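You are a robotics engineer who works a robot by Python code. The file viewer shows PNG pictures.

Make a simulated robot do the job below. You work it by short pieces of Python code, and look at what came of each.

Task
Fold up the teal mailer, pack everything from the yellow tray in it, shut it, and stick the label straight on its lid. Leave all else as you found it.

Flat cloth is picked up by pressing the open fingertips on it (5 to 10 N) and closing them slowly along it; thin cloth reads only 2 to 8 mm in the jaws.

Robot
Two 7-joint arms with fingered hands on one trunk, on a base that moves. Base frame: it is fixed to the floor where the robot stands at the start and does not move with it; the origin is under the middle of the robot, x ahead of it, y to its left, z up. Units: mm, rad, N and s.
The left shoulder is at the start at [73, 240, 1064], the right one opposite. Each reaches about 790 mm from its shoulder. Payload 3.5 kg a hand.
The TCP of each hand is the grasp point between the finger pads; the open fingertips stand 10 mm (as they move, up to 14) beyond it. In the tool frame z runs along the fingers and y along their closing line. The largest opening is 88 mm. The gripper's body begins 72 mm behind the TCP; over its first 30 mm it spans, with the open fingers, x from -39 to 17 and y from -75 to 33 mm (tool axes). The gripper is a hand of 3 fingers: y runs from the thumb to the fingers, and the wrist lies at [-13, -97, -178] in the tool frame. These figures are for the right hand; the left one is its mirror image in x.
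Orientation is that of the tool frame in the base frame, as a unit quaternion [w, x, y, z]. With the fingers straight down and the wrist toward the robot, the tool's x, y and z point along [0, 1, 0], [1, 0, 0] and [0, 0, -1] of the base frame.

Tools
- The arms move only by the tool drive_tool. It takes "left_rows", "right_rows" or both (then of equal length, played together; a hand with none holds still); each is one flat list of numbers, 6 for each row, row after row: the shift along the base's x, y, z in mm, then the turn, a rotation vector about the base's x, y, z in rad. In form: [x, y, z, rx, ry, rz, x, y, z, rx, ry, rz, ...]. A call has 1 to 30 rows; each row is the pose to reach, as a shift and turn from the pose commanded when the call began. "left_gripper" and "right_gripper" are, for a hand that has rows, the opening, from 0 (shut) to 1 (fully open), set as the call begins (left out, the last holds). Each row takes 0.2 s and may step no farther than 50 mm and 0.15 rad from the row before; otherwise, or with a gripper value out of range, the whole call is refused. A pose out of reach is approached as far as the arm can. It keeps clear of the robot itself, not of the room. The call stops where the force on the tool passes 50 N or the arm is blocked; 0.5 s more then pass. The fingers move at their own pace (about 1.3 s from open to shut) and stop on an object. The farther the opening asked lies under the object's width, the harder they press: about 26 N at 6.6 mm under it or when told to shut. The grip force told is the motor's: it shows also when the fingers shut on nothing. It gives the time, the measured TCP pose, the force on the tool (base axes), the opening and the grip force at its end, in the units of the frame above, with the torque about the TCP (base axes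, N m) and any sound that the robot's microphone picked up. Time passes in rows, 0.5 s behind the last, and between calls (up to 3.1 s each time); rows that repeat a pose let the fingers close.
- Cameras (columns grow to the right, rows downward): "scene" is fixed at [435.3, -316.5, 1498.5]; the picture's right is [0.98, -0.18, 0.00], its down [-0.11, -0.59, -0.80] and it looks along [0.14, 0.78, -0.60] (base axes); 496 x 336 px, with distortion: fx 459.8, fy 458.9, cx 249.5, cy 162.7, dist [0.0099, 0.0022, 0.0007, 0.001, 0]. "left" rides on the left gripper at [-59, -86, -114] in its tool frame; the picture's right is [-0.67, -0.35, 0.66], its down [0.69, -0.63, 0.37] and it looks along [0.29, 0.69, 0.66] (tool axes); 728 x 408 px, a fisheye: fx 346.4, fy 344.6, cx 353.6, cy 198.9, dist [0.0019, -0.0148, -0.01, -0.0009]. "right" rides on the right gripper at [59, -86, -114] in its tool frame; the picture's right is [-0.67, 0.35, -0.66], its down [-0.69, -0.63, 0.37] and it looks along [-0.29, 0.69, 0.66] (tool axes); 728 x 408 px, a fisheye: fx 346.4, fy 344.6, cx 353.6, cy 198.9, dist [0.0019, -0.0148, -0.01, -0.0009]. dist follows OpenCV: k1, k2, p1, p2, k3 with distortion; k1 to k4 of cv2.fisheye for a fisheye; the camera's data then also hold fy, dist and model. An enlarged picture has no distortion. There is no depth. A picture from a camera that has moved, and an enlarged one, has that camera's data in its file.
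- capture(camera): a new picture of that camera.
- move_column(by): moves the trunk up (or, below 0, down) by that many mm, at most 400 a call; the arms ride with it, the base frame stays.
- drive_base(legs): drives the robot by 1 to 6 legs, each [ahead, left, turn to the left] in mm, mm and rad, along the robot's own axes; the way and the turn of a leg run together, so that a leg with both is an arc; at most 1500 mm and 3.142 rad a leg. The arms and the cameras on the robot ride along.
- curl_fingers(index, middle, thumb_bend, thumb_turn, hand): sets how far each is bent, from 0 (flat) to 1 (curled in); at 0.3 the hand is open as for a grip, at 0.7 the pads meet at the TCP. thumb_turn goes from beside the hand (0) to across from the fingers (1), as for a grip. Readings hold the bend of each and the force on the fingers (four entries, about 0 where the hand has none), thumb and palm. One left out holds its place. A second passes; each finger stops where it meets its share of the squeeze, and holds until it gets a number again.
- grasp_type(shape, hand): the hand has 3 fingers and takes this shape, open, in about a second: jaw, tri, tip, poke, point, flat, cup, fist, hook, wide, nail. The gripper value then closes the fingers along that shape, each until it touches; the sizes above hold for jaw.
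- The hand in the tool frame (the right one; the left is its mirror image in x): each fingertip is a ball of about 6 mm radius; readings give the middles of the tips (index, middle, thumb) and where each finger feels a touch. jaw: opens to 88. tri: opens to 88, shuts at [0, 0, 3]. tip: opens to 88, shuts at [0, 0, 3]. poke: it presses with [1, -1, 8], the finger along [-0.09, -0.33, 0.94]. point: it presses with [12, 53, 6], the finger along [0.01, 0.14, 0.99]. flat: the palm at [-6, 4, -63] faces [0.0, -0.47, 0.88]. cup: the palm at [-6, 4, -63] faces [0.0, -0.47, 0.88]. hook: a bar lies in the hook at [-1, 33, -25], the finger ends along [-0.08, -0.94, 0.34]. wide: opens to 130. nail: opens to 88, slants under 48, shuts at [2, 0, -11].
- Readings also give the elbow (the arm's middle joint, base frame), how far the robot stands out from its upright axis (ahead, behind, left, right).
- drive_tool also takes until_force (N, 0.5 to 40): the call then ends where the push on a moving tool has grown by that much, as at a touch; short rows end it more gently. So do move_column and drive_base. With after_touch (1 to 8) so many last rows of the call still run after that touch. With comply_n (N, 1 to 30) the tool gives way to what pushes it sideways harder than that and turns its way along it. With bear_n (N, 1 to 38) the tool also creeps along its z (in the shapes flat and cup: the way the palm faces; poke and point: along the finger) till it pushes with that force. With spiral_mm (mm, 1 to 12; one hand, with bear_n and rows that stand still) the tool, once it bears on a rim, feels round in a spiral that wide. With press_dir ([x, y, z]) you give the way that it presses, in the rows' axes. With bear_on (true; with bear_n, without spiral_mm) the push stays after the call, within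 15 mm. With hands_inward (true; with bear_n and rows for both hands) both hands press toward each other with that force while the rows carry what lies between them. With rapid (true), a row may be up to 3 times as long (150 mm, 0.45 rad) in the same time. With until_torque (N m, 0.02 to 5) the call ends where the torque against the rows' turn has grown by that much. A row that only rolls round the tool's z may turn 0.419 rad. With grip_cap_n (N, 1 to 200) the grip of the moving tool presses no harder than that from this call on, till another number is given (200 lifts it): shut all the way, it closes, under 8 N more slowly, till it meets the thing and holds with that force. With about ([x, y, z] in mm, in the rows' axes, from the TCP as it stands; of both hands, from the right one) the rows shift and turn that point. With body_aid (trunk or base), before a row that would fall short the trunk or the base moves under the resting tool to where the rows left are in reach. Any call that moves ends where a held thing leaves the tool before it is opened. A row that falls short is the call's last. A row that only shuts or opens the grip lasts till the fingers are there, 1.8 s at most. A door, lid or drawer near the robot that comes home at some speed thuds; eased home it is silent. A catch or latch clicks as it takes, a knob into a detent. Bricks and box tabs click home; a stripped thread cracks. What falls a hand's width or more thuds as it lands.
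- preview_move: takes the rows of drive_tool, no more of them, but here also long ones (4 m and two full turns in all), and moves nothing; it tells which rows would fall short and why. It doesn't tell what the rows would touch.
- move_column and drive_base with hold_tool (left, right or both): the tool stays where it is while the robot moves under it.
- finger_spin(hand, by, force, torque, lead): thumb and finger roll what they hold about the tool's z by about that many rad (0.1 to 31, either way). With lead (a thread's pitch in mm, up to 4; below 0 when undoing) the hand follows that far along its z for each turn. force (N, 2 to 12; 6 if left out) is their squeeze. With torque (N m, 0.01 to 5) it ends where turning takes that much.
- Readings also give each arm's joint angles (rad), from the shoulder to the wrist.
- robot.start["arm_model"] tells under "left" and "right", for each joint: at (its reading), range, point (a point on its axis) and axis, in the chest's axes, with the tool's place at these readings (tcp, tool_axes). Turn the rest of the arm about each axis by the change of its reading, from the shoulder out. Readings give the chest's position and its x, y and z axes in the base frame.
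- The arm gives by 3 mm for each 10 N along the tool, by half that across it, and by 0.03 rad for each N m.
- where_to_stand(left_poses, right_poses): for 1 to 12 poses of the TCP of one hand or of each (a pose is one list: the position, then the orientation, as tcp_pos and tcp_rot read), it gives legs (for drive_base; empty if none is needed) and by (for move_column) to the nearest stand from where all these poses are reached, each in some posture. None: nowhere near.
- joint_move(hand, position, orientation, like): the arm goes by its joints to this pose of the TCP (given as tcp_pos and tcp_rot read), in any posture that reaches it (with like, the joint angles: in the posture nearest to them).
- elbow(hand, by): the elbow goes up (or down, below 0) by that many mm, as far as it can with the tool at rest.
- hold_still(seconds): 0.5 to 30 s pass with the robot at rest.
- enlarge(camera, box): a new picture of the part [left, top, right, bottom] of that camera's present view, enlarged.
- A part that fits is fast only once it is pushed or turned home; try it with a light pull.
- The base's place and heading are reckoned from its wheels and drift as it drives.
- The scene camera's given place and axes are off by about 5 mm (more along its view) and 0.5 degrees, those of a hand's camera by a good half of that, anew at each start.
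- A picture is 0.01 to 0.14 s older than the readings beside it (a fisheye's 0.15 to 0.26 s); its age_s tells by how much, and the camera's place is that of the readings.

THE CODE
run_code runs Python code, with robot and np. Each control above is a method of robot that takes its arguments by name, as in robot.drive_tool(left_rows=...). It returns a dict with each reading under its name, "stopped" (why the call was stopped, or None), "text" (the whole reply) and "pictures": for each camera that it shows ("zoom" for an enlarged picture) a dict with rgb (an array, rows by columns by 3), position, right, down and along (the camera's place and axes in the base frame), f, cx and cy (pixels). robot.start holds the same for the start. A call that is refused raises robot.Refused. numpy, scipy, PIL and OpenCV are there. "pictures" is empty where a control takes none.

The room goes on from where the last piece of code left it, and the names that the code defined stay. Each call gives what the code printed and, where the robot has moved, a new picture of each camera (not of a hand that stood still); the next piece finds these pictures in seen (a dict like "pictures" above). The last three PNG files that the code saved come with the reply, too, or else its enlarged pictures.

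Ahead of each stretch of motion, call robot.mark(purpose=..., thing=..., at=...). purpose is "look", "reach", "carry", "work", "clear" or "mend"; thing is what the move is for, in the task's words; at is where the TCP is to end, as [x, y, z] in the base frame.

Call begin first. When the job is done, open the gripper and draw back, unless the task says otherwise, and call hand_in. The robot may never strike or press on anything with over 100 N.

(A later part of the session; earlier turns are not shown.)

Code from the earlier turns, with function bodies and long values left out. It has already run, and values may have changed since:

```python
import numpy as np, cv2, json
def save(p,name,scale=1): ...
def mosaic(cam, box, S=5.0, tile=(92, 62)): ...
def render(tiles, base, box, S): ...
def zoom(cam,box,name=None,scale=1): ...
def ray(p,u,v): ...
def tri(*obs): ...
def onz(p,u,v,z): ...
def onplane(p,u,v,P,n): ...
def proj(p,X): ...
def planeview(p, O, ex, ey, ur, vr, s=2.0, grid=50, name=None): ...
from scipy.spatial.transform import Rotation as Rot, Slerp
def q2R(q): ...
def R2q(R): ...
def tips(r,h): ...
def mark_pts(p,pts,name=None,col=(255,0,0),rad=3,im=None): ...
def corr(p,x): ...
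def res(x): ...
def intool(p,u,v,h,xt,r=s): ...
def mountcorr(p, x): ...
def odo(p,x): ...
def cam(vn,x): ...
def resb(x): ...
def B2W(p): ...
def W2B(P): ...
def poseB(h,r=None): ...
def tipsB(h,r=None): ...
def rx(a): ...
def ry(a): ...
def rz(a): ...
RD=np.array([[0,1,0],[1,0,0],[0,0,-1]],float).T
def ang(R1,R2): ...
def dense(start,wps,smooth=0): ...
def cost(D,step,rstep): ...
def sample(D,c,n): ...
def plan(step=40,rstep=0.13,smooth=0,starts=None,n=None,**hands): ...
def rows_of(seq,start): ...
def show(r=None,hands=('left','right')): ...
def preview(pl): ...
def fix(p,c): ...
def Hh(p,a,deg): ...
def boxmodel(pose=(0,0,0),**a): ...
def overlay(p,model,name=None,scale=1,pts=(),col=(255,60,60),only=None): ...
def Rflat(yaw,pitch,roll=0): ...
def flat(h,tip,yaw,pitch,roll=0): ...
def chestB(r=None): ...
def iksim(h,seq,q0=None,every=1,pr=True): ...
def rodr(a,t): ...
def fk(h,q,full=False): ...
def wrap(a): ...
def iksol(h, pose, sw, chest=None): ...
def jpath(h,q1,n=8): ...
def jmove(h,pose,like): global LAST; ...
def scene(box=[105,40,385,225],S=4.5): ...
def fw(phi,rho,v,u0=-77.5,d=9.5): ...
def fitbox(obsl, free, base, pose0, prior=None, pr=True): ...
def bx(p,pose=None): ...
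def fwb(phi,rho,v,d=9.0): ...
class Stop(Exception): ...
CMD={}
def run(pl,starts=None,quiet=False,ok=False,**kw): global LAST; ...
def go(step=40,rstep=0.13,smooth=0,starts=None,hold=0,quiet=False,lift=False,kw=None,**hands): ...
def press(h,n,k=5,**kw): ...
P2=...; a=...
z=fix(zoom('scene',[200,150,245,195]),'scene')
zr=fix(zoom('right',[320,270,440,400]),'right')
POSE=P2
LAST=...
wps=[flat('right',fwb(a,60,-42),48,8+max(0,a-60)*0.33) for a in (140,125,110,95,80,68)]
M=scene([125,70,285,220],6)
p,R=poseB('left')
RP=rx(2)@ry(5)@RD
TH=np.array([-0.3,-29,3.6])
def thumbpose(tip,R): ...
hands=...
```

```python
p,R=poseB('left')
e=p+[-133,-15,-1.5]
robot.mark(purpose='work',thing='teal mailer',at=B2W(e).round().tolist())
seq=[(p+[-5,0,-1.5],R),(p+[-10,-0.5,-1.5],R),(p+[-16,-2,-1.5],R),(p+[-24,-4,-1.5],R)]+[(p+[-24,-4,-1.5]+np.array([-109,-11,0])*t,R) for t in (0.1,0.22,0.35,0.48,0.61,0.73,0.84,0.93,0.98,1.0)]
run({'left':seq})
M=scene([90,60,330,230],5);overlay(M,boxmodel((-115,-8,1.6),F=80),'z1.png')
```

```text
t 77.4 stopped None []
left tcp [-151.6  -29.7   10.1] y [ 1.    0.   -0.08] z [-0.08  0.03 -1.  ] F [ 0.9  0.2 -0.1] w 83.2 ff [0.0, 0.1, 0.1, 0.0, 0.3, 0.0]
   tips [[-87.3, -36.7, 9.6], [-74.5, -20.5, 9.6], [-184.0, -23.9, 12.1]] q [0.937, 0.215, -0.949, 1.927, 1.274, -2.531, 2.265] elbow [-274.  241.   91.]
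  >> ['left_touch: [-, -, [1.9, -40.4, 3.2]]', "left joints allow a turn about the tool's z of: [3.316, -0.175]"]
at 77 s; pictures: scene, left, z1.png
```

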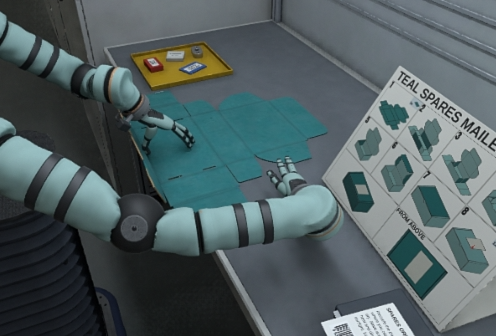

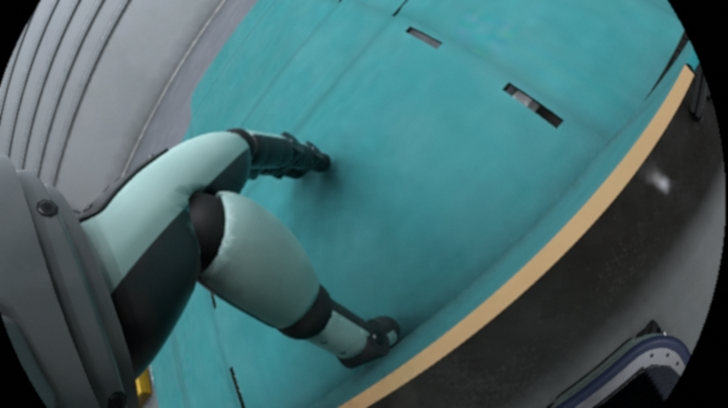

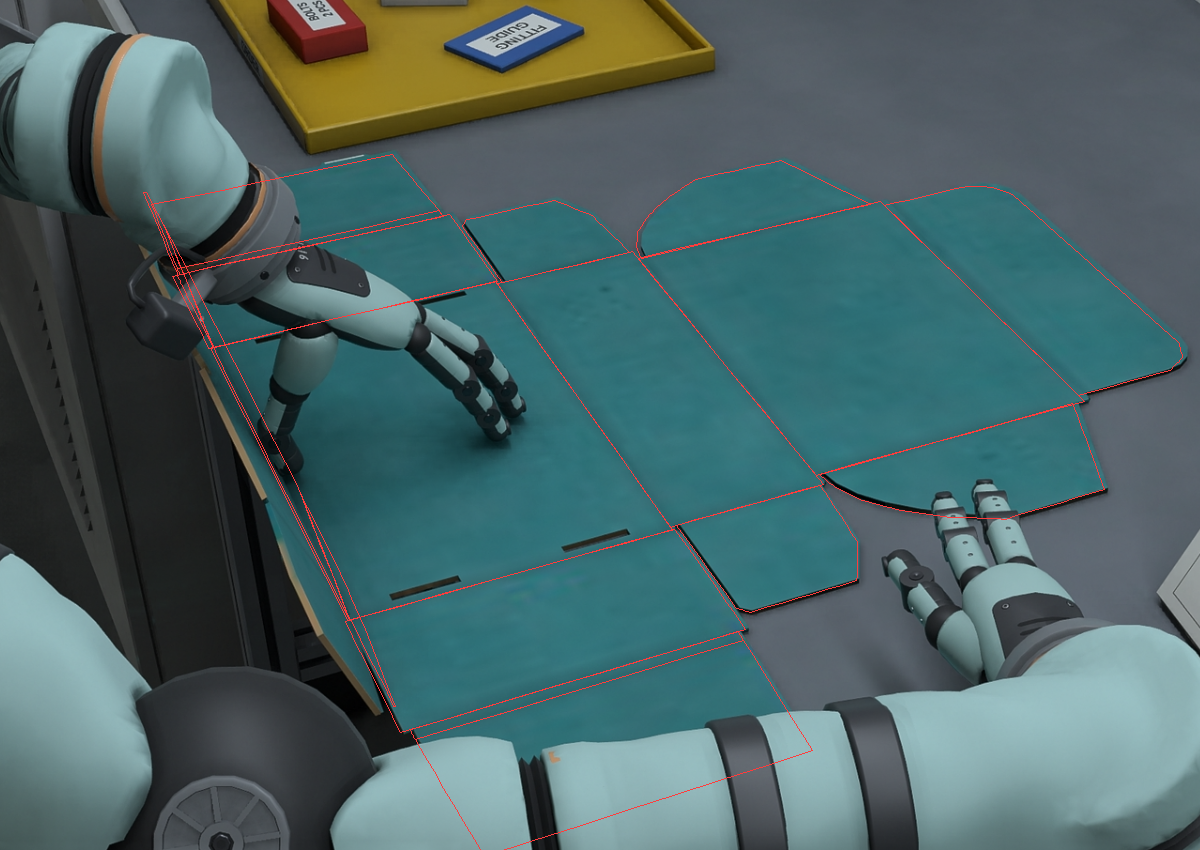

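```python
POSE=np.array([-115,-8,1.6])
fitbox([(M,'base',1,677,525),(M,'F',3,265,499),(M,'L',1,642,256),(M,'Dr',6,1106,489),(M,'EBl',3,553,201),(M,'Sr',3,402,731)],['F'],dict(F=70),POSE)
HL0=poseB('left');p,R=HL0
E=np.array([-153.5,-24,-3.]);axis=rz(1.6)@np.array([0,-1,0.])
def about(pose,c,axis,deg,shift=(0,0,0)):
    Q=Rot.from_rotvec(np.array(axis)*np.radians(deg)).as_matrix();return (c+Q@(pose[0]-c)+np.array(shift),Q@pose[1])
H1=(p+[2,0,0],R)
wl=[about(H1,E,axis,1.5,(0,0,-3)),about(H1,E,axis,4,(0,0,-5)),about(H1,E,axis,13.5,(0,0,-5))]
robot.mark(purpose='work',thing='teal mailer',at=B2W(wl[-1][0]).round().tolist())
go(step=12,rstep=0.035,left=wl,right=[flat('right',(100,-212,22),74,15)],hold=1)
M=scene([90,60,330,230],5);overlay(M,boxmodel(POSE,F=70,tilt=11,edge=-38),'z1.png')
```

```text
pose [-113.7   -7.1    1.6] {'F': 68.6} res [-2.  3. -0. -0. -2.  1.  0. -1.  3. -2.  2. -0.]
t 78.9 stopped None []
left tcp [-151.7  -29.1    7. ] y [1.   0.   0.08] z [ 0.08  0.04 -1.  ] F [ 1.4 -0.9  4.5] w 83.7 ff [0.2, 0.2, 0.1, 0.1, 4.1, 0.1]
   tips [[-87.4, -36.1, 18.4], [-75.5, -20.0, 19.4], [-184.4, -23.8, 3.4]] q [0.927, 0.237, -1.058, 1.986, 1.061, -2.482, 2.276] elbow [-278.  251.   85.]
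right tcp [  57.6 -287.1  -14.4] y [0.26 0.86 0.44] z [ 0.12  0.42 -0.9 ] F [ 0.  -0.3  1.1] w 0.2 ff [0.0, 0.0, 0.0, 0.0, 0.0, 0.1]
   tips [[66.0, -222.8, 40.9], [86.9, -219.6, 38.7], [32.8, -253.8, 41.3]] q [1.173, 0.597, -0.042, 0.157, 2.169, -1.829, -1.253] elbow [-226. -340.  204.]
  >> ['left_touch: [-, -, [3.3, -37.1, 8.6]]', 'right hand out of reach, approached as far as the arm can: row 5 (row 5: the arm is stretched; short by 8.0 mm and 0.0 rad)', "left joints allow a turn about the tool's z of: [5.76, -0.349]", "right joints allow a turn about the tool's z of: [0.0, 0.0]"]
at 79 s; pictures: scene, right, left, z1.png
```

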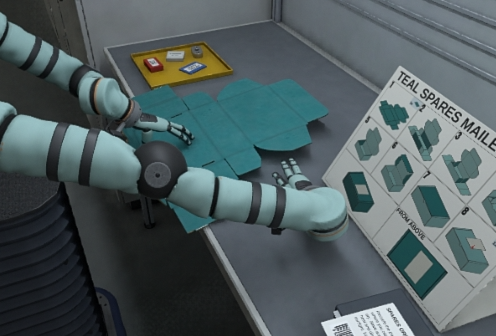

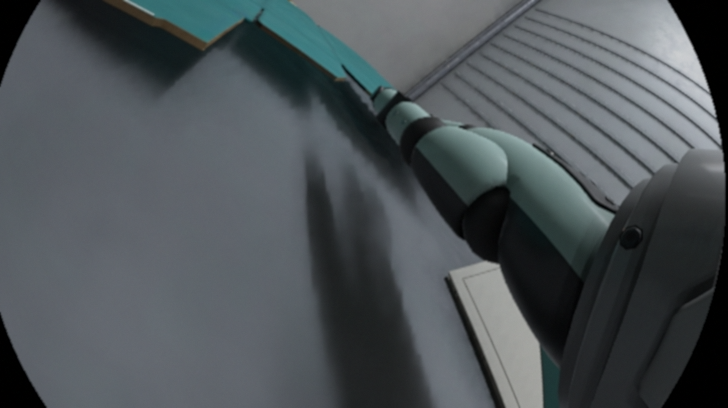

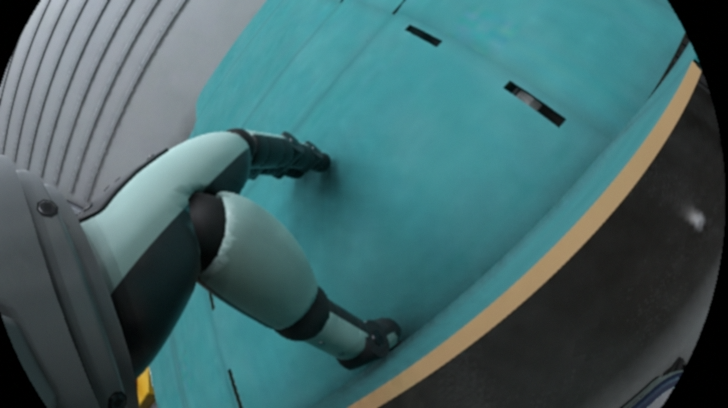

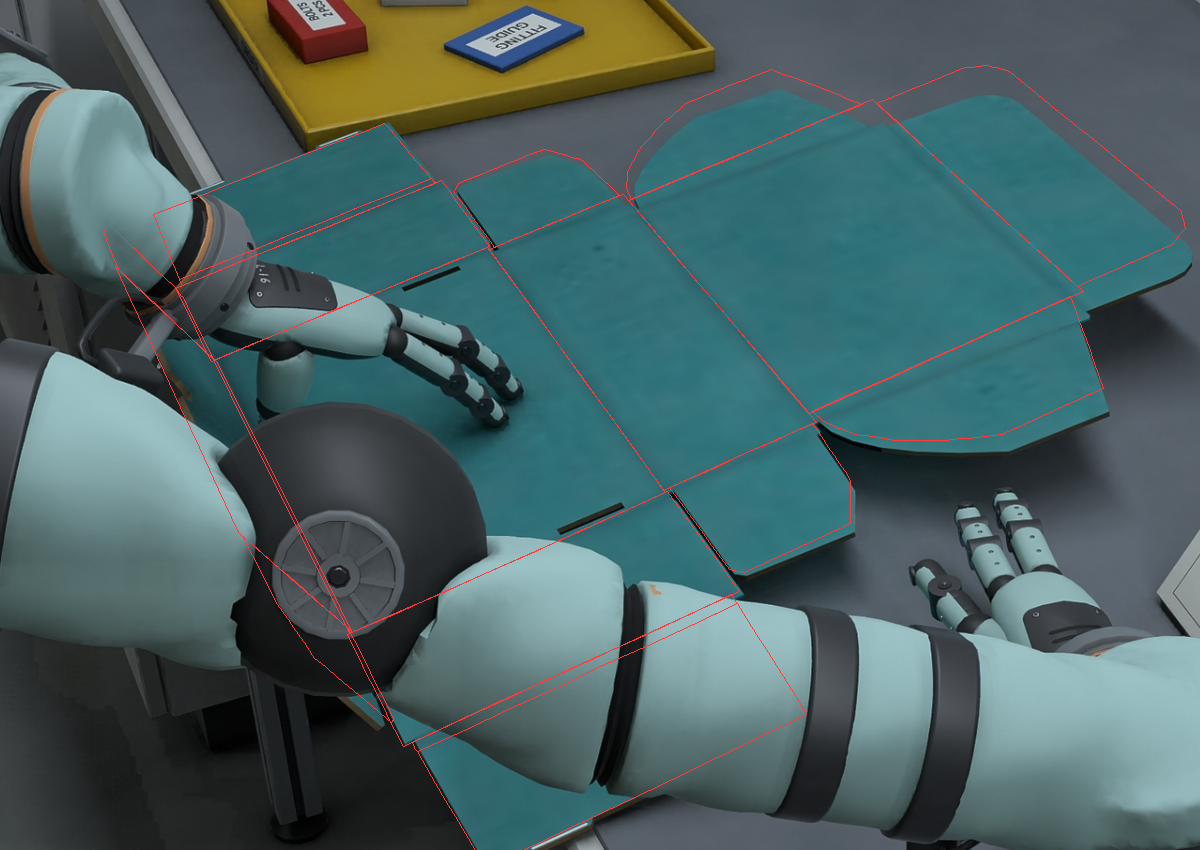

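```python
from scipy.spatial import cKDTree
from matplotlib.path import Path as MPath
```

```text
Traceback (most recent call last):
  File "code40", line 3, in <module>
    from matplotlib.path import Path as MPath
ModuleNotFoundError: No module named 'matplotlib'
at 79 s; pictures: none, as the robot has not moved
```

```python
from scipy.spatial import cKDTree
def caps(a,b,ra,rb,n=5): return [(np.array(a,float)+(np.array(b,float)-np.array(a,float))*t,ra+(rb-ra)*t) for t in np.linspace(0,1,n)]
CH={'flat':dict(mid=[(-9.3,87.2,-13.8),(-10,74.5,-25),(-11.5,56,-41.5),(-14,26,-68)],idx=[(9.2,77.5,-15.6),(9,67,-26),(9,52,-41),(9,25,-67)],th=[(42,41.7,-34.9),(40,24,-42),(33,3,-55),(8,-27,-76)]),
 'open':dict(mid=[(-9,50,3),(-10,55,-13),(-11.5,53.5,-39),(-14,26,-68)],idx=[(5,49,2),(6,44,-12),(7,37,-32),(9,25,-67)],th=[(0,-50,1),(0,-45,-17),(0,-36,-41),(2,-27,-76)]),
 'shut':dict(mid=[(-9,6,3),(-10,21,-6),(-11.5,34,-28),(-14,26,-68)],idx=[(5,6,3),(6,13,-10),(7,22,-30),(9,25,-67)],th=[(0,-7,3),(0,-20,-13),(0,-24,-40),(2,-27,-76)]),
 'hold':dict(mid=[(-9.2,77,-6),(-10,69,-21),(-11.5,56,-41),(-14,26,-68)],idx=[(6.5,64,-6),(7,57,-19),(8,46,-36),(9,25,-67)],th=[(0,-29,3.6),(0,-35,-14),(0,-30,-41),(2,-27,-76)])}
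def handsph(h,shape):
    if isinstance(shape,float): c={k:np.array(CH['shut'][k])*(1-shape)+np.array(CH['open'][k])*shape for k in('mid','idx','th')}
    else: c=CH[shape]
    out={}
    for k,rr in(('mid',(6,7,8.5,9)),('idx',(5.5,6.5,7.5,8.5)),('th',(6.5,8,10,14))):
        out[k+'_tip']=[(np.array(c[k][0],float),rr[0])]
        out[k]=caps(c[k][0],c[k][1],rr[0],rr[1],3)[1:]+caps(c[k][1],c[k][2],rr[1],rr[2])+caps(c[k][2],c[k][3],rr[2],rr[3],6)
    out['palm']=caps((-10,15,-74),(-20,-35,-103),13,16,7)+caps((5,15,-74),(0,-35,-103),13,16,7)
    ax=np.array([0,0.6,0.8]);e1=np.array([1,0,0.]);e2=np.cross(ax,e1);c0=np.array([-13,-48,-113.])
    out['flange']=[(c0-ax*d+31*(np.cos(a)*e1+np.sin(a)*e2),11) for d in(6,22,38) for a in np.linspace(0,2*np.pi,14,endpoint=False)]
    out['wrist']=[(np.array([-13,-97,-178.]),55)]
    out['cam']=[(np.array([59,-86,-114.])-12*np.array([-0.29,0.69,0.66]),24)]
    m=np.array([1 if h=='right' else -1,1,1])
    return {k:(np.array([x[0]*m for x in v]),np.array([x[1] for x in v])) for k,v in out.items()}
def polypts(P,s=3.0):
    o=P[0];e1=P[1]-P[0];e1/=np.linalg.norm(e1);n=sum(np.cross(P[i]-o,P[i+1]-o) for i in range(1,len(P)-1));n/=np.linalg.norm(n);e2=np.cross(n,e1)
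    q=np.c_[(P-o)@e1,(P-o)@e2];g=np.stack(np.meshgrid(np.arange(q[:,0].min(),q[:,0].max(),s),np.arange(q[:,1].min(),q[:,1].max(),s)),-1).reshape(-1,2)
    ins=np.ones(len(g),bool)
    for i in range(len(q)):
        a,b=q[i],q[(i+1)%len(q)];ins&=((b-a)[0]*(g[:,1]-a[1])-(b-a)[1]*(g[:,0]-a[0]))>=-1e-6
    g=g[ins];pts=[o+g[:,:1]*e1+g[:,1:]*e2]+[np.linspace(P[i],P[(i+1)%len(P)],int(np.linalg.norm(P[i]-P[(i+1)%len(P)])/2)+2) for i in range(len(P))]
    return np.vstack(pts),n
def boxtree(model):
    pts=[];lab=[]
    for n,P in model.items():
        q,_=polypts(P);pts.append(q);lab+=[n]*len(q)
    return cKDTree(np.vstack(pts)),lab
def edge_u(v): return -153+0.028*v*-1
def clear(h,shape,pose,model,other=None,lim=12):
    T,lab=model if isinstance(model,tuple) else boxtree(model);out=[]
    for k,(c,r) in handsph(h,shape).items():
        X=pose[0]+c@pose[1].T;d,i=T.query(X);d=d-r-1;j=np.argmin(d)
        if d[j]<lim: out.append('%s-%s %.0f'%(k,lab[i[j]],d[j]))
        du=np.maximum(edge_u(X[:,1])-X[:,0],0);dz=np.maximum(X[:,2]+3,0);dt=(np.hypot(du,dz)-r).min()
        if dt<lim: out.append('%s-table %.0f'%(k,dt))
        if other:
            for k2,(c2,r2) in handsph('left' if h=='right' else 'right',other[0]).items():
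                Y=other[1][0]+c2@other[1][1].T;dd=(np.linalg.norm(X[:,None]-Y[None],axis=2)-r[:,None]-r2[None]).min()
                if dd<lim+15: out.append('%s-other %s %.0f'%(k,k2,dd))
    return out
def reach(h,pose):
    cp,C=chestB();sh=cp+C@np.array([37,238 if h=='left' else -238,3.]);w=pose[0]+pose[1]@np.array([13 if h=='left' else -13,-97,-178.]);return round(float(np.linalg.norm(w-sh)))
print('reach now',reach('right',poseB('right')))
P3,a=fitbox([(M,'base',1,671,492),(M,'L',1,635,204),(M,'L',0,818,422),(M,'Dr',6,1108,413),(M,'Dl',6,779,90),(M,'EBl',3,547,150),(M,'Il',2,387,123),(M,'L',3,1088,316)],['tilt','B','L','Dr'],dict(F=69,tilt=10,edge=-38,B=-1,L=-2),POSE,prior=2)
m=boxmodel(P3,**a);print(m['Dr'].round(0))
for yaw in(66,70,74):
    for tip in[(88,-205,17),(92,-175,15),(98,-150,14)]:
        po=flat('right',tip,yaw,14);print(yaw,tip,reach('right',po),clear('right','flat',po,m))
```

```text
reach now 607
pose [-113.2   -8.5    1.6] {'F': 69.0, 'tilt': 11.2, 'edge': -38.0, 'B': -3.0, 'L': -1.7, 'Dr': -1.6} res [-1. -0. -2.  2. -4. -3.  1. -0. -2. -1.  2.  3.  0. -0.  1.  1.]
[[  42. -114.   33.]
 [  45. -126.   33.]
 [  52. -141.   34.]
 [  66. -156.   35.]
 [  84. -169.   36.]
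 [ 106. -180.   38.]
 [ 159. -179.   44.]
 [ 181. -110.   49.]]
66 (88, -205, 17) 581 ['idx_tip-table 12', 'th_tip-table 11', 'th-table 8', 'flange-table 10', 'cam-table 8']
66 (92, -175, 15) 576 ['idx_tip-table 10', 'idx-table 11', 'th_tip-EBr 11', 'th_tip-table 9', 'th-table 6', 'flange-table 8', 'cam-table 6']
66 (98, -150, 14) 576 ['mid_tip-table 11', 'mid-Dr 8', 'idx_tip-table 9', 'idx-table 10', 'th_tip-table 8', 'th-EBr 11', 'th-table 5', 'flange-table 7', 'cam-Ir 2', 'cam-table 5']
70 (88, -205, 17) 597 ['idx_tip-table 12', 'th_tip-table 11', 'th-table 8', 'flange-table 10', 'cam-table 8']
70 (92, -175, 15) 592 ['idx_tip-table 10', 'idx-table 11', 'th_tip-table 9', 'th-table 6', 'flange-table 8', 'cam-table 6']
70 (98, -150, 14) 591 ['mid_tip-table 11', 'mid-Dr 8', 'idx_tip-table 9', 'idx-table 10', 'th_tip-table 8', 'th-table 5', 'flange-table 7', 'cam-table 5']
74 (88, -205, 17) 612 ['idx_tip-table 12', 'th_tip-table 11', 'th-table 8', 'flange-table 10', 'cam-table 8']
74 (92, -175, 15) 608 ['idx_tip-table 10', 'idx-table 11', 'th_tip-table 9', 'th-table 6', 'flange-table 8', 'cam-table 6']
74 (98, -150, 14) 607 ['mid_tip-table 11', 'mid-Dr 8', 'idx_tip-table 9', 'idx-table 10', 'th_tip-table 8', 'th-table 5', 'flange-table 7', 'cam-table 5']
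at 79 s; pictures: none, as the robot has not moved
```

```python
POSE=np.array([-113.5,-8,1.6])
def bw(phi,rho,v,d=8.5):
    a=np.radians(phi);return bx((76.5+rho*np.cos(a)+d*np.sin(a),v,-1.5+rho*np.sin(a)-d*np.cos(a)))
def Rb(phi): return flat('right',bw(phi,142,-146),np.interp(phi,[20,50,90,150],[70,76,88,92]),np.interp(phi,[12,30,60,120],[14,9,8,10]))
HL1=(np.array([-149.5,-29.5,6.0]),rx(2)@ry(5)@RD)
for phi in(15,25,40,60,80,100,112):
    m=boxmodel(POSE,F=69,B=phi);T=boxtree(m)
    print(phi,reach('right',Rb(phi)),clear('right','flat',Rb(phi),T,('hold',HL1),8),'| L',[c for c in clear('left','hold',HL1,T,None,10) if 'base' not in c and 'table' not in c])
robot.mark(purpose='reach',thing='lid and back wall of the teal mailer',at=B2W(flat('right',(100,-150,16),70,14)[0]).round().tolist())
go(step=16,smooth=10,right=[flat('right',(89,-203,19),70,14),flat('right',(94,-175,16),70,14),flat('right',(100,-152,17),70,14)])
```

```text
15 595 ['mid_tip-Dr 3', 'mid-Dr -7', 'idx_tip-Dr 1', 'idx-Dr -6', 'th_tip-EBr 2', 'th-EBr 3'] | L ['th-F 4']
25 588 ['mid_tip-Dr 3', 'mid-Dr -7', 'idx_tip-Dr -2', 'idx-Dr -7'] | L ['th-F 4']
40 576 ['mid_tip-Dr 3', 'mid-Dr -7', 'idx_tip-Dr -5', 'idx-Dr -4'] | L ['th-F 4']
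60 555 ['mid_tip-Dr 3', 'mid-Dr -5', 'idx_tip-Dr -1', 'idx-Dr 1'] | L ['th-F 4']
80 533 ['mid_tip-Dr 3', 'mid-Dr -2', 'idx_tip-Dr 2', 'idx-Dr 3'] | L ['th-F 4']
100 501 ['mid_tip-Dr 3', 'mid-Dr 2', 'idx_tip-Dr 3', 'idx-Dr 1'] | L ['th-F 4']
112 478 ['mid_tip-Dr 3', 'mid-Dr 3', 'idx_tip-Dr 2', 'idx-Dr -1'] | L ['th-F 4']
t 80.9 stopped None []
right tcp [  65.4 -215.1  -36.4] y [0.3  0.84 0.46] z [ 0.16  0.43 -0.89] F [0.5 0.3 0.7] w 0.2 ff [0.0, 0.1, 0.1, 0.0, 0.0, 0.0]
   tips [[76.9, -152.3, 20.0], [97.9, -150.3, 18.2], [41.8, -181.2, 19.5]] q [0.929, 0.483, -0.03, 0.66, 2.039, -1.576, -1.075] elbow [-265. -332.  127.]
  >> ['left_touch: [-, -, [3.4, -36.6, 8.3]]', "right joints allow a turn about the tool's z of: [3.316, -0.175]"]
at 81 s; pictures: scene, right
```

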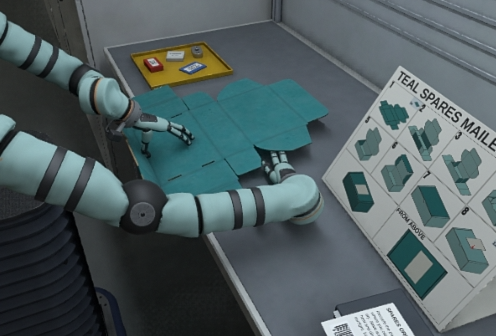

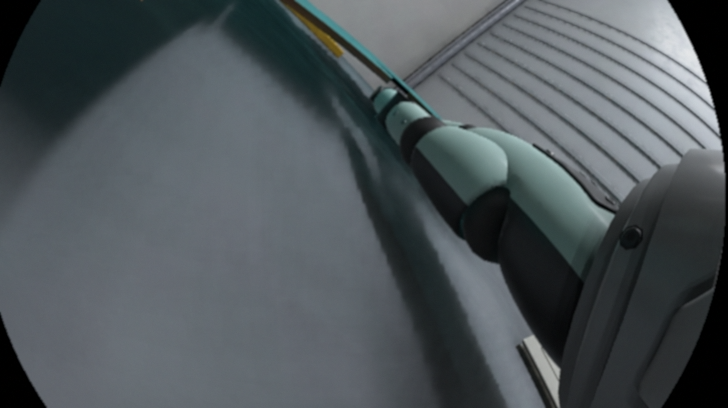

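```python
def Rb(phi): return flat('right',bw(phi,np.interp(phi,[12,35],[138,152]),np.interp(phi,[26,45],[-146,-130])),np.interp(phi,[20,50,90,150],[70,78,88,92]),np.interp(phi,[12,28,60,120],[14,6,5,8]))
for phi in(15,25,35,45,60,80,100,112):
    m=boxmodel(POSE,F=69,B=phi);T=boxtree(m)
    print(phi,reach('right',Rb(phi)),clear('right','flat',Rb(phi),T,('hold',HL1),7))
robot.mark(purpose='work',thing='back wall of the teal mailer',at=B2W(Rb(112)[0]).round().tolist())
go(step=8,rstep=0.035,left=[(HL1[0]+[0,0,1.5],HL1[1])],right=[Rb(13)])
press('left',13,3,quiet=True)
go(step=13,right=[Rb(a) for a in range(18,113,6)]+[Rb(113)],starts={'right':CMD['right']});show(hands=['left'])
M=scene([90,20,330,230],4.5);overlay(M,boxmodel(POSE,F=69,B=112),'z1.png')
```

```text
15 595 ['mid_tip-Dr 3', 'mid-Dr -7', 'idx_tip-Dr 1', 'idx-Dr -5', 'th_tip-EBr 0', 'th-EBr 1']
25 597 ['mid_tip-Dr 3', 'mid-Dr -6', 'idx_tip-Dr -2', 'idx-Dr -6']
35 594 ['mid_tip-Dr 3', 'mid-Dr -9', 'idx_tip-Dr -5', 'idx-Dr -5']
45 582 ['mid_tip-Dr 3', 'mid-Dr -9', 'idx_tip-Dr -5', 'idx-Dr -4']
60 563 ['mid_tip-Dr 3', 'mid-Dr -7', 'idx_tip-Dr -1', 'idx-Dr -0']
80 533 ['mid_tip-Dr 3', 'mid-Dr -3', 'idx_tip-Dr 2', 'idx-Dr 2']
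100 495 ['mid_tip-Dr 3', 'mid-Dr 2', 'idx_tip-Dr 3', 'idx-Dr 1']
112 471 ['mid_tip-Dr 3', 'mid-Dr 3', 'idx_tip-Dr 3', 'idx-Dr -1']
t 82.3 stopped None []
left tcp [-148.9  -29.1    6.3] y [ 1.    0.   -0.07] z [-0.07  0.04 -1.  ] F [-0.7  0.6  3.9] w 86.8 ff [2.3, 1.2, 0.0, 0.1, 1.1, 0.0]
   tips [[-82.8, -36.5, 8.8], [-69.2, -19.7, 8.5], [-182.9, -23.7, 7.1]] q [0.932, 0.211, -0.956, 1.918, 1.236, -2.51, 2.243] elbow [-275.  240.   89.]
right tcp [  71.7 -211.4  -30.3] y [0.3  0.83 0.47] z [ 0.16  0.45 -0.88] F [ 0.8 -0.4 -0.9] w 0.2 ff [0.1, 1.6, 0.0, 0.0, 0.1, 0.1]
   tips [[84.1, -150.9, 23.0], [105.9, -148.9, 24.9], [48.3, -178.6, 26.4]] q [0.974, 0.475, -0.021, 0.588, 2.051, -1.587, -1.096] elbow [-254. -328.  137.]
  >> ['left_touch: [[-7.1, 67.0, -2.8], [8.6, 80.1, -4.2], [2.1, -41.2, 2.5]]', 'right_touch: [-, [-7.0, 72.0, -44.1], -]', "left joints allow a turn about the tool's z of: [3.316, -0.175]", "right joints allow a turn about the tool's z of: [3.316, 0.0]"]
t 88.5 stopped None []
right tcp [ -95.  -202.7   84.3] y [0.01 0.83 0.56] z [ 0.01  0.56 -0.83] F [0.3 0.2 0.9] w 0.2 ff [1.2, 0.0, 0.1, 0.1, 0.1, 0.0]
   tips [[-104.1, -147.3, 147.8], [-85.4, -138.7, 147.7], [-128.1, -185.3, 142.9]] q [0.56, 0.677, 0.005, 1.571, 2.491, -1.871, -0.534] elbow [-355. -411.   86.]
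  >> ['left_still pressing with: 13', 'left_touch: [[-6.5, 63.9, -1.2], [8.8, 77.9, -2.5], [3.3, -40.9, 7.9]]', 'right_touch: [[13.5, 80.2, -19.2], -, -]', "right joints allow a turn about the tool's z of: [2.793, -0.524]"]
t 88.5 stopped None []
left tcp [-149.5  -29.9    6. ] y [ 1.    0.   -0.08] z [-0.08  0.04 -1.  ] F [ 1.7  0.5 13.9] w 86.5 ff [5.0, 0.7, 0.1, 0.0, 10.8, 0.0]
   tips [[-86.0, -36.8, 5.8], [-71.2, -21.1, 6.8], [-186.0, -25.3, 7.1]] q [0.932, 0.213, -0.953, 1.906, 1.23, -2.489, 2.222] elbow [-274.  240.   90.]
  >> ['left_still pressing with: 13', 'left_touch: [[-6.5, 63.9, -1.2], [8.8, 77.9, -2.5], [3.3, -40.9, 7.9]]', 'right_touch: [[13.5, 80.2, -19.2], -, -]', "right joints allow a turn about the tool's z of: [2.793, -0.524]"]
at 88 s; pictures: scene, right, left, z1.png
```

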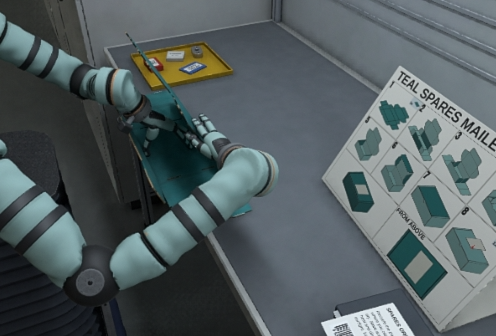

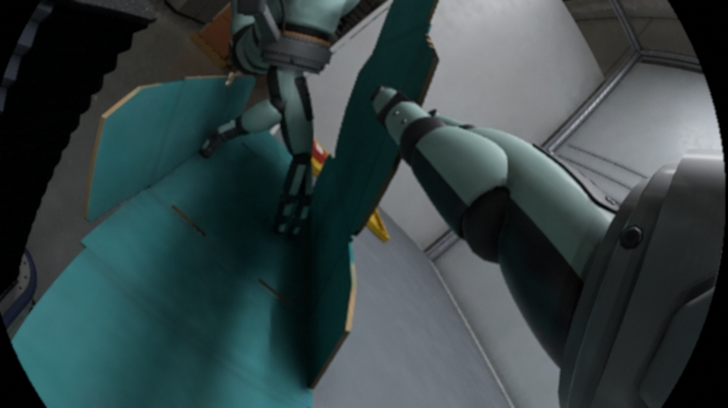

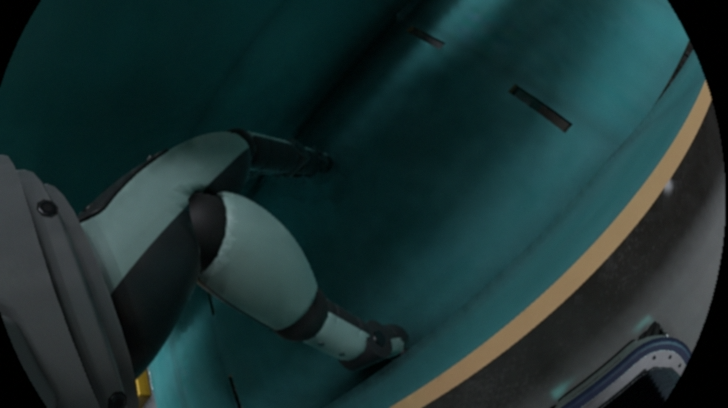

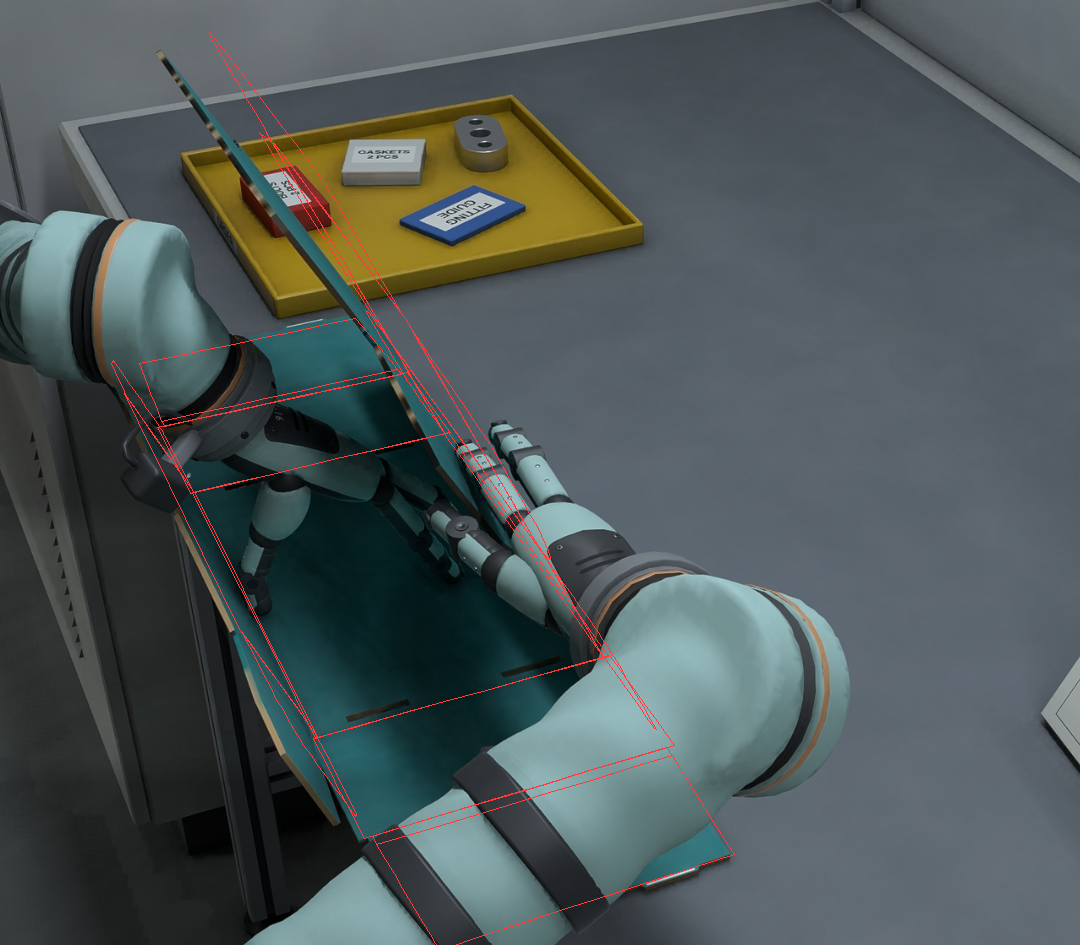

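```python
RH2=rz(-20)@rx(2)@ry(5)@RD
MID=np.array([9.2,78,-6.]);pH2=np.array([-54,224,7.5])-RH2@MID;H2=(pH2,RH2)
print('H2 tips',(pH2+np.array([[-6.5,64,-6],MID,[0,-32,3.6]])@RH2.T).round(0))
for phi in(60,90,120,132,142):
    T=boxtree(boxmodel(POSE,F=75,B=phi));print(phi,clear('right','flat',Rb(phi-4),T,('hold',H2),7),'| L',[c for c in clear('left','hold',H2,T,None,20) if '-Il' not in c and 'table' not in c])
robot.mark(purpose='work',thing='back wall of the teal mailer',at=B2W(Rb(46)[0]).round().tolist())
go(step=20,right=[Rb(a) for a in range(106,45,-10)],starts={'right':CMD['right']},quiet=True)
p,R=poseB('left')
robot.mark(purpose='reach',thing='left side panel of the teal mailer',at=B2W(pH2).round().tolist())
go(step=32,smooth=14,lift=True,left=[(p+[6,2,14],R),((-135,100,28),rz(-8)@R),(pH2+[0,-20,16],RH2),(pH2+[0,0,1.5],RH2)],quiet=True)
press('left',14,4)
M=scene([90,20,330,230],4.5);overlay(M,boxmodel(POSE,F=69,B=50),'z1.png')
```

```text
H2 tips [[ -72.  214.    8.]
 [ -54.  224.    8.]
 [-161.  253.    7.]]
60 ['mid-Dr 2', 'idx_tip-Dr -1', 'idx-Dr -7'] | L []
90 ['idx_tip-Dr -5', 'idx-Dr -7'] | L []
120 ['idx_tip-Dr -4', 'idx-Dr -4'] | L []
132 ['idx_tip-Dr -2', 'idx-Dr -2'] | L []
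142 ['idx_tip-Dr -0', 'idx-Dr 0'] | L []
t 91.6 stopped stopped in row 3 (left hand): the held thing left the tool; the commanded pose is now the measured one []
left tcp [-144.    -7.8   15.2] y [ 1.   -0.02 -0.08] z [-0.08  0.04 -1.  ] F [-0.2 -0.8  0.6] w 83.5 ff [0.1, 0.0, 0.0, 0.1, 0.0, 0.0]
   tips [[-82.9, -16.8, 12.9], [-65.8, -0.2, 15.9], [-180.8, -3.5, 17.0]] q [0.92, 0.279, -0.911, 1.977, 1.281, -2.508, 2.194] elbow [-273.  264.   93.]
  >> ['right_touch: [[15.0, 49.3, -54.7], -, [30.4, 49.0, -37.0]]', "left joints allow a turn about the tool's z of: [3.142, -0.175]", 'stopped in row 3 (left hand): the held thing left the tool; the commanded pose is now the measured one']
t 95.6 stopped None [('left_mean force', [0.3, 0.38, 10.02]), ('right_mean force', [0.15, -0.36, -0.23])]
left tcp [-131.7  242.1    6.1] y [ 0.94 -0.34 -0.08] z [-0.06  0.05 -1.  ] F [-0.4  0.3 13.2] w 84.8 ff [5.8, 0.1, 0.1, 0.0, 7.4, 0.0]
   tips [[-75.7, 214.3, 4.1], [-55.3, 223.6, 7.0], [-166.2, 259.5, 6.7]] q [0.419, 0.963, -0.365, 2.206, 1.267, -1.651, 0.993] elbow [-404.  475.  123.]
  >> ['left_mean force: [0.3, 0.38, 10.02]', 'left_still pressing with: 14', 'left_touch: [[-6.4, 61.0, 0.1], -, [1.3, -42.4, 9.2]]', 'right_mean force: [0.15, -0.36, -0.23]', 'right_touch: [[14.5, 51.4, -53.5], -, [29.1, 51.3, -36.7]]', "left joints allow a turn about the tool's z of: [4.887, -0.873]"]
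at 96 s; pictures: scene, right, left, z1.png
```

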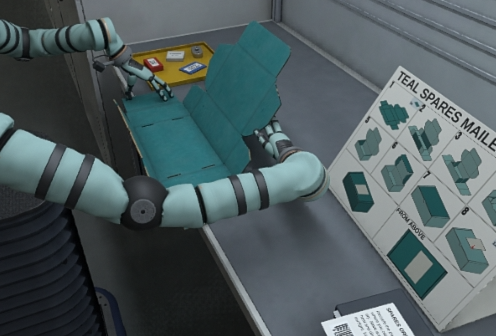

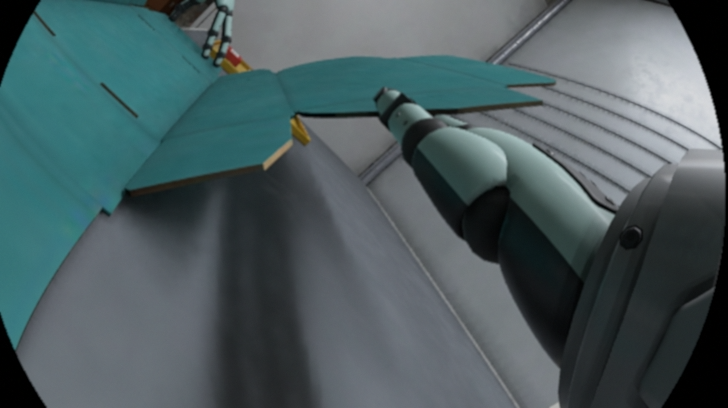

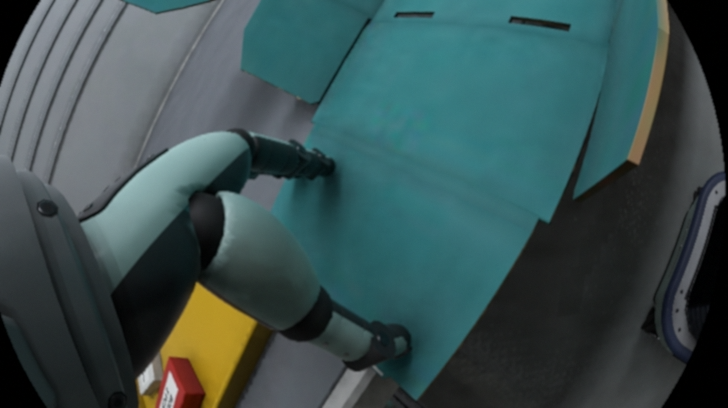

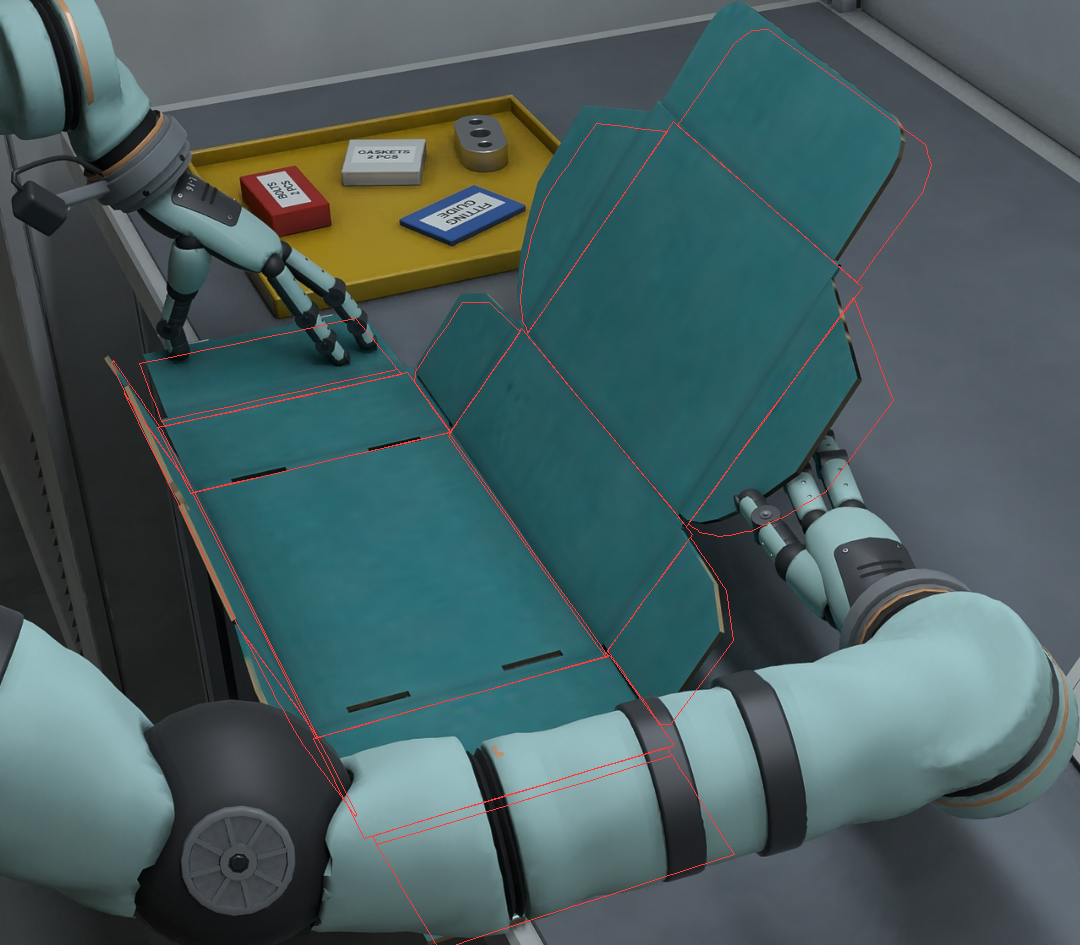

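```python
fitbox([(M,'base',1,606,652),(M,'base',2,450,431),(M,'F',3,233,619),(M,'F',2,126,387),(M,'L',0,686,521),(M,'L',1,528,332),(M,'L',2,662,102),(M,'L',3,838,264)],['F','B','L'],dict(F=65,B=50,L=3),POSE,prior=1)
robot.mark(purpose='work',thing='back wall of the teal mailer',at=B2W(Rb(140)[0]).round().tolist())
go(step=18,right=[Rb(a) for a in range(52,141,8)],starts={'right':CMD['right']},hold=3);show(hands=['left'])
M=scene([90,20,330,230],4.5);overlay(M,boxmodel(POSE,F=65,B=140),'z1.png')
```

```text
pose [-110.9   -2.2    0.9] {'F': 67.6, 'B': 50.8, 'L': 5.3} res [ 1. -2.  3. -3.  2.  3.  0.  1. -2.  1.  1. -2. -6.  4.  0.  7.]
t 99.3 stopped None [('left_mean force', [-0.18, -0.41, 13.71]), ('right_mean force', [0.64, 0.52, 0.79])]
right tcp [-151.9 -205.7   46.7] y [-0.01  0.83  0.56] z [-0.02  0.56 -0.83] F [0.2 1.1 1. ] w 80.5 ff [1.1, 0.0, 0.0, 0.1, 0.0, 0.0]
   tips [[-162.4, -151.5, 108.7], [-143.8, -141.4, 110.0], [-185.1, -189.3, 107.2]] q [0.36, 0.672, 0.033, 1.73, 2.494, -1.866, -0.583] elbow [-412. -416.   63.]
  >> ['left_mean force: [-0.18, -0.41, 13.71]', 'left_still pressing with: 14', 'left_touch: [[-8.6, 61.9, 0.7], -, [2.2, -42.1, 8.8]]', 'right_mean force: [0.64, 0.52, 0.79]', 'right_touch: [[13.0, 79.2, -16.5], -, -]', "right joints allow a turn about the tool's z of: [2.618, -0.698]"]
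t 99.3 stopped None [('left_mean force', [-0.18, -0.41, 13.71]), ('right_mean force', [0.64, 0.52, 0.79])]
left tcp [-132.1  242.     6. ] y [ 0.93 -0.35 -0.08] z [-0.07  0.05 -1.  ] F [-0.4 -0.3 13.7] w 85.2 ff [6.1, 0.1, 0.0, 0.0, 6.3, 0.0]
   tips [[-76.8, 211.5, 4.8], [-55.8, 223.2, 6.7], [-165.1, 259.8, 6.6]] q [0.419, 0.967, -0.363, 2.204, 1.272, -1.648, 0.986] elbow [-404.  478.  123.]
  >> ['left_mean force: [-0.18, -0.41, 13.71]', 'left_still pressing with: 14', 'left_touch: [[-8.6, 61.9, 0.7], -, [2.2, -42.1, 8.8]]', 'right_mean force: [0.64, 0.52, 0.79]', 'right_touch: [[13.0, 79.2, -16.5], -, -]', "right joints allow a turn about the tool's z of: [2.618, -0.698]"]
at 99 s; pictures: scene, right, z1.png
```

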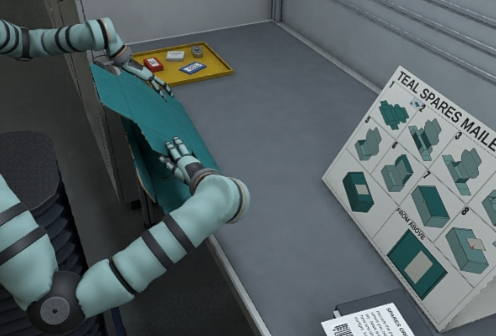

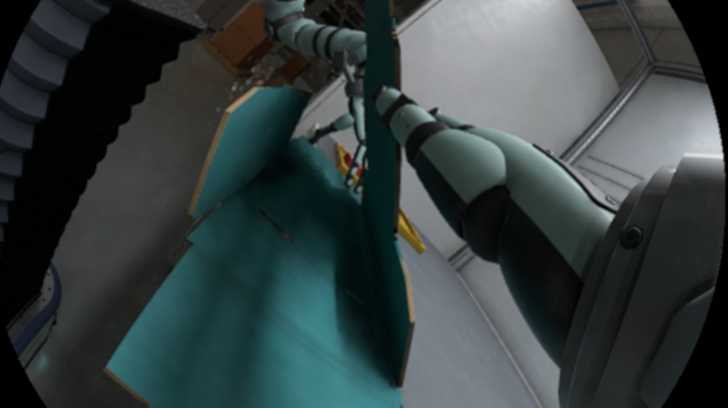

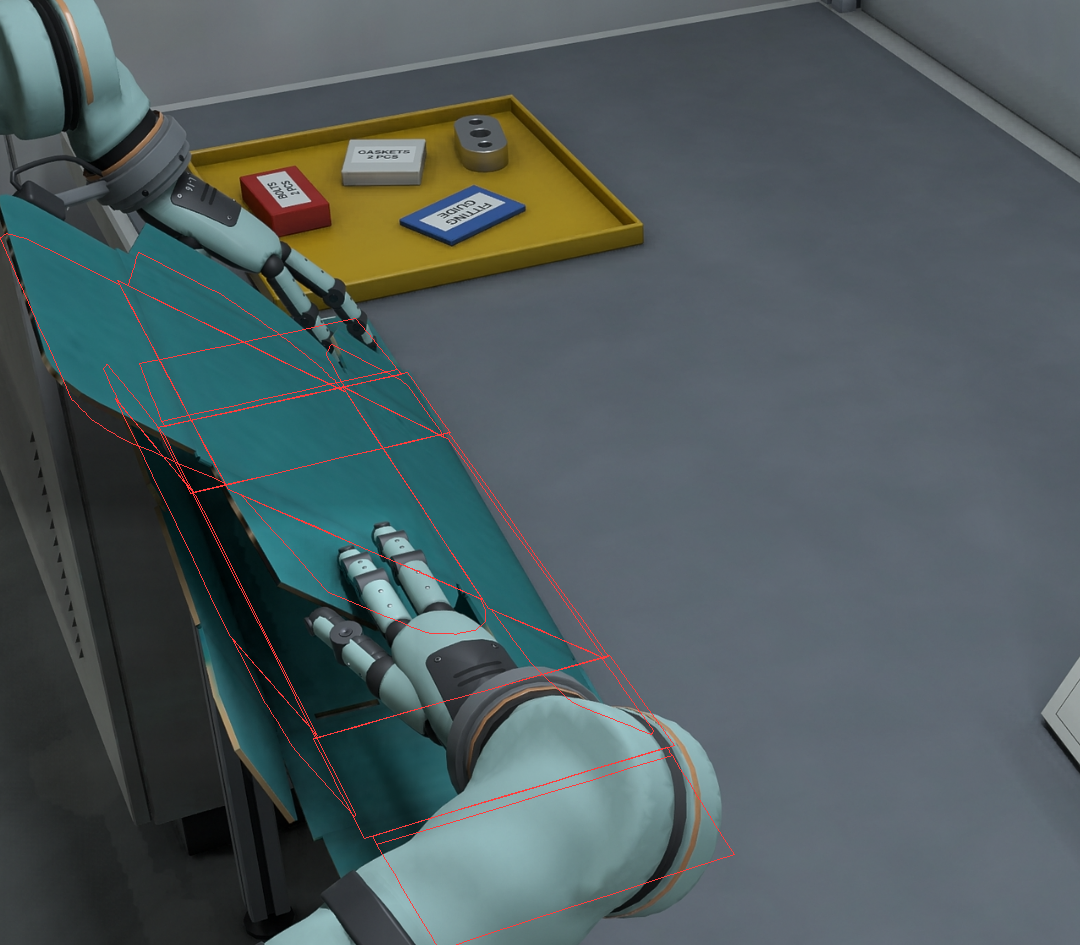

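```python
P4,a=fitbox([(M,'F',3,197,625),(M,'Sr',3,315,838),(M,'L',0,459,586),(M,'L',3,196,455),(M,'Dr',6,279,585),(M,'Dl',6,143,224),(M,'EFr',3,239,746),(M,'Sl',2,408,373)],['F','B','L','EFr','Dr'],dict(F=66,B=132,L=3,EFr=-5,Dr=3),POSE)
overlay(M,boxmodel(P4,**a),'z1.png')
overlay(fix(seen['right'],'right'),boxmodel(P4,**a),'z2.png',2)
```

```text
pose [-124.6   -1.    -1.5] {'F': 69.0, 'B': 132.8, 'L': 5.5, 'EFr': -3.9, 'Dr': 9.1} res [-1. -2. -4. -2. -1.  0.  6.  4. -1. -1.  2.  2.  1.  1. -3. -2.]
at 99 s; pictures: z1.png, z2.png
```

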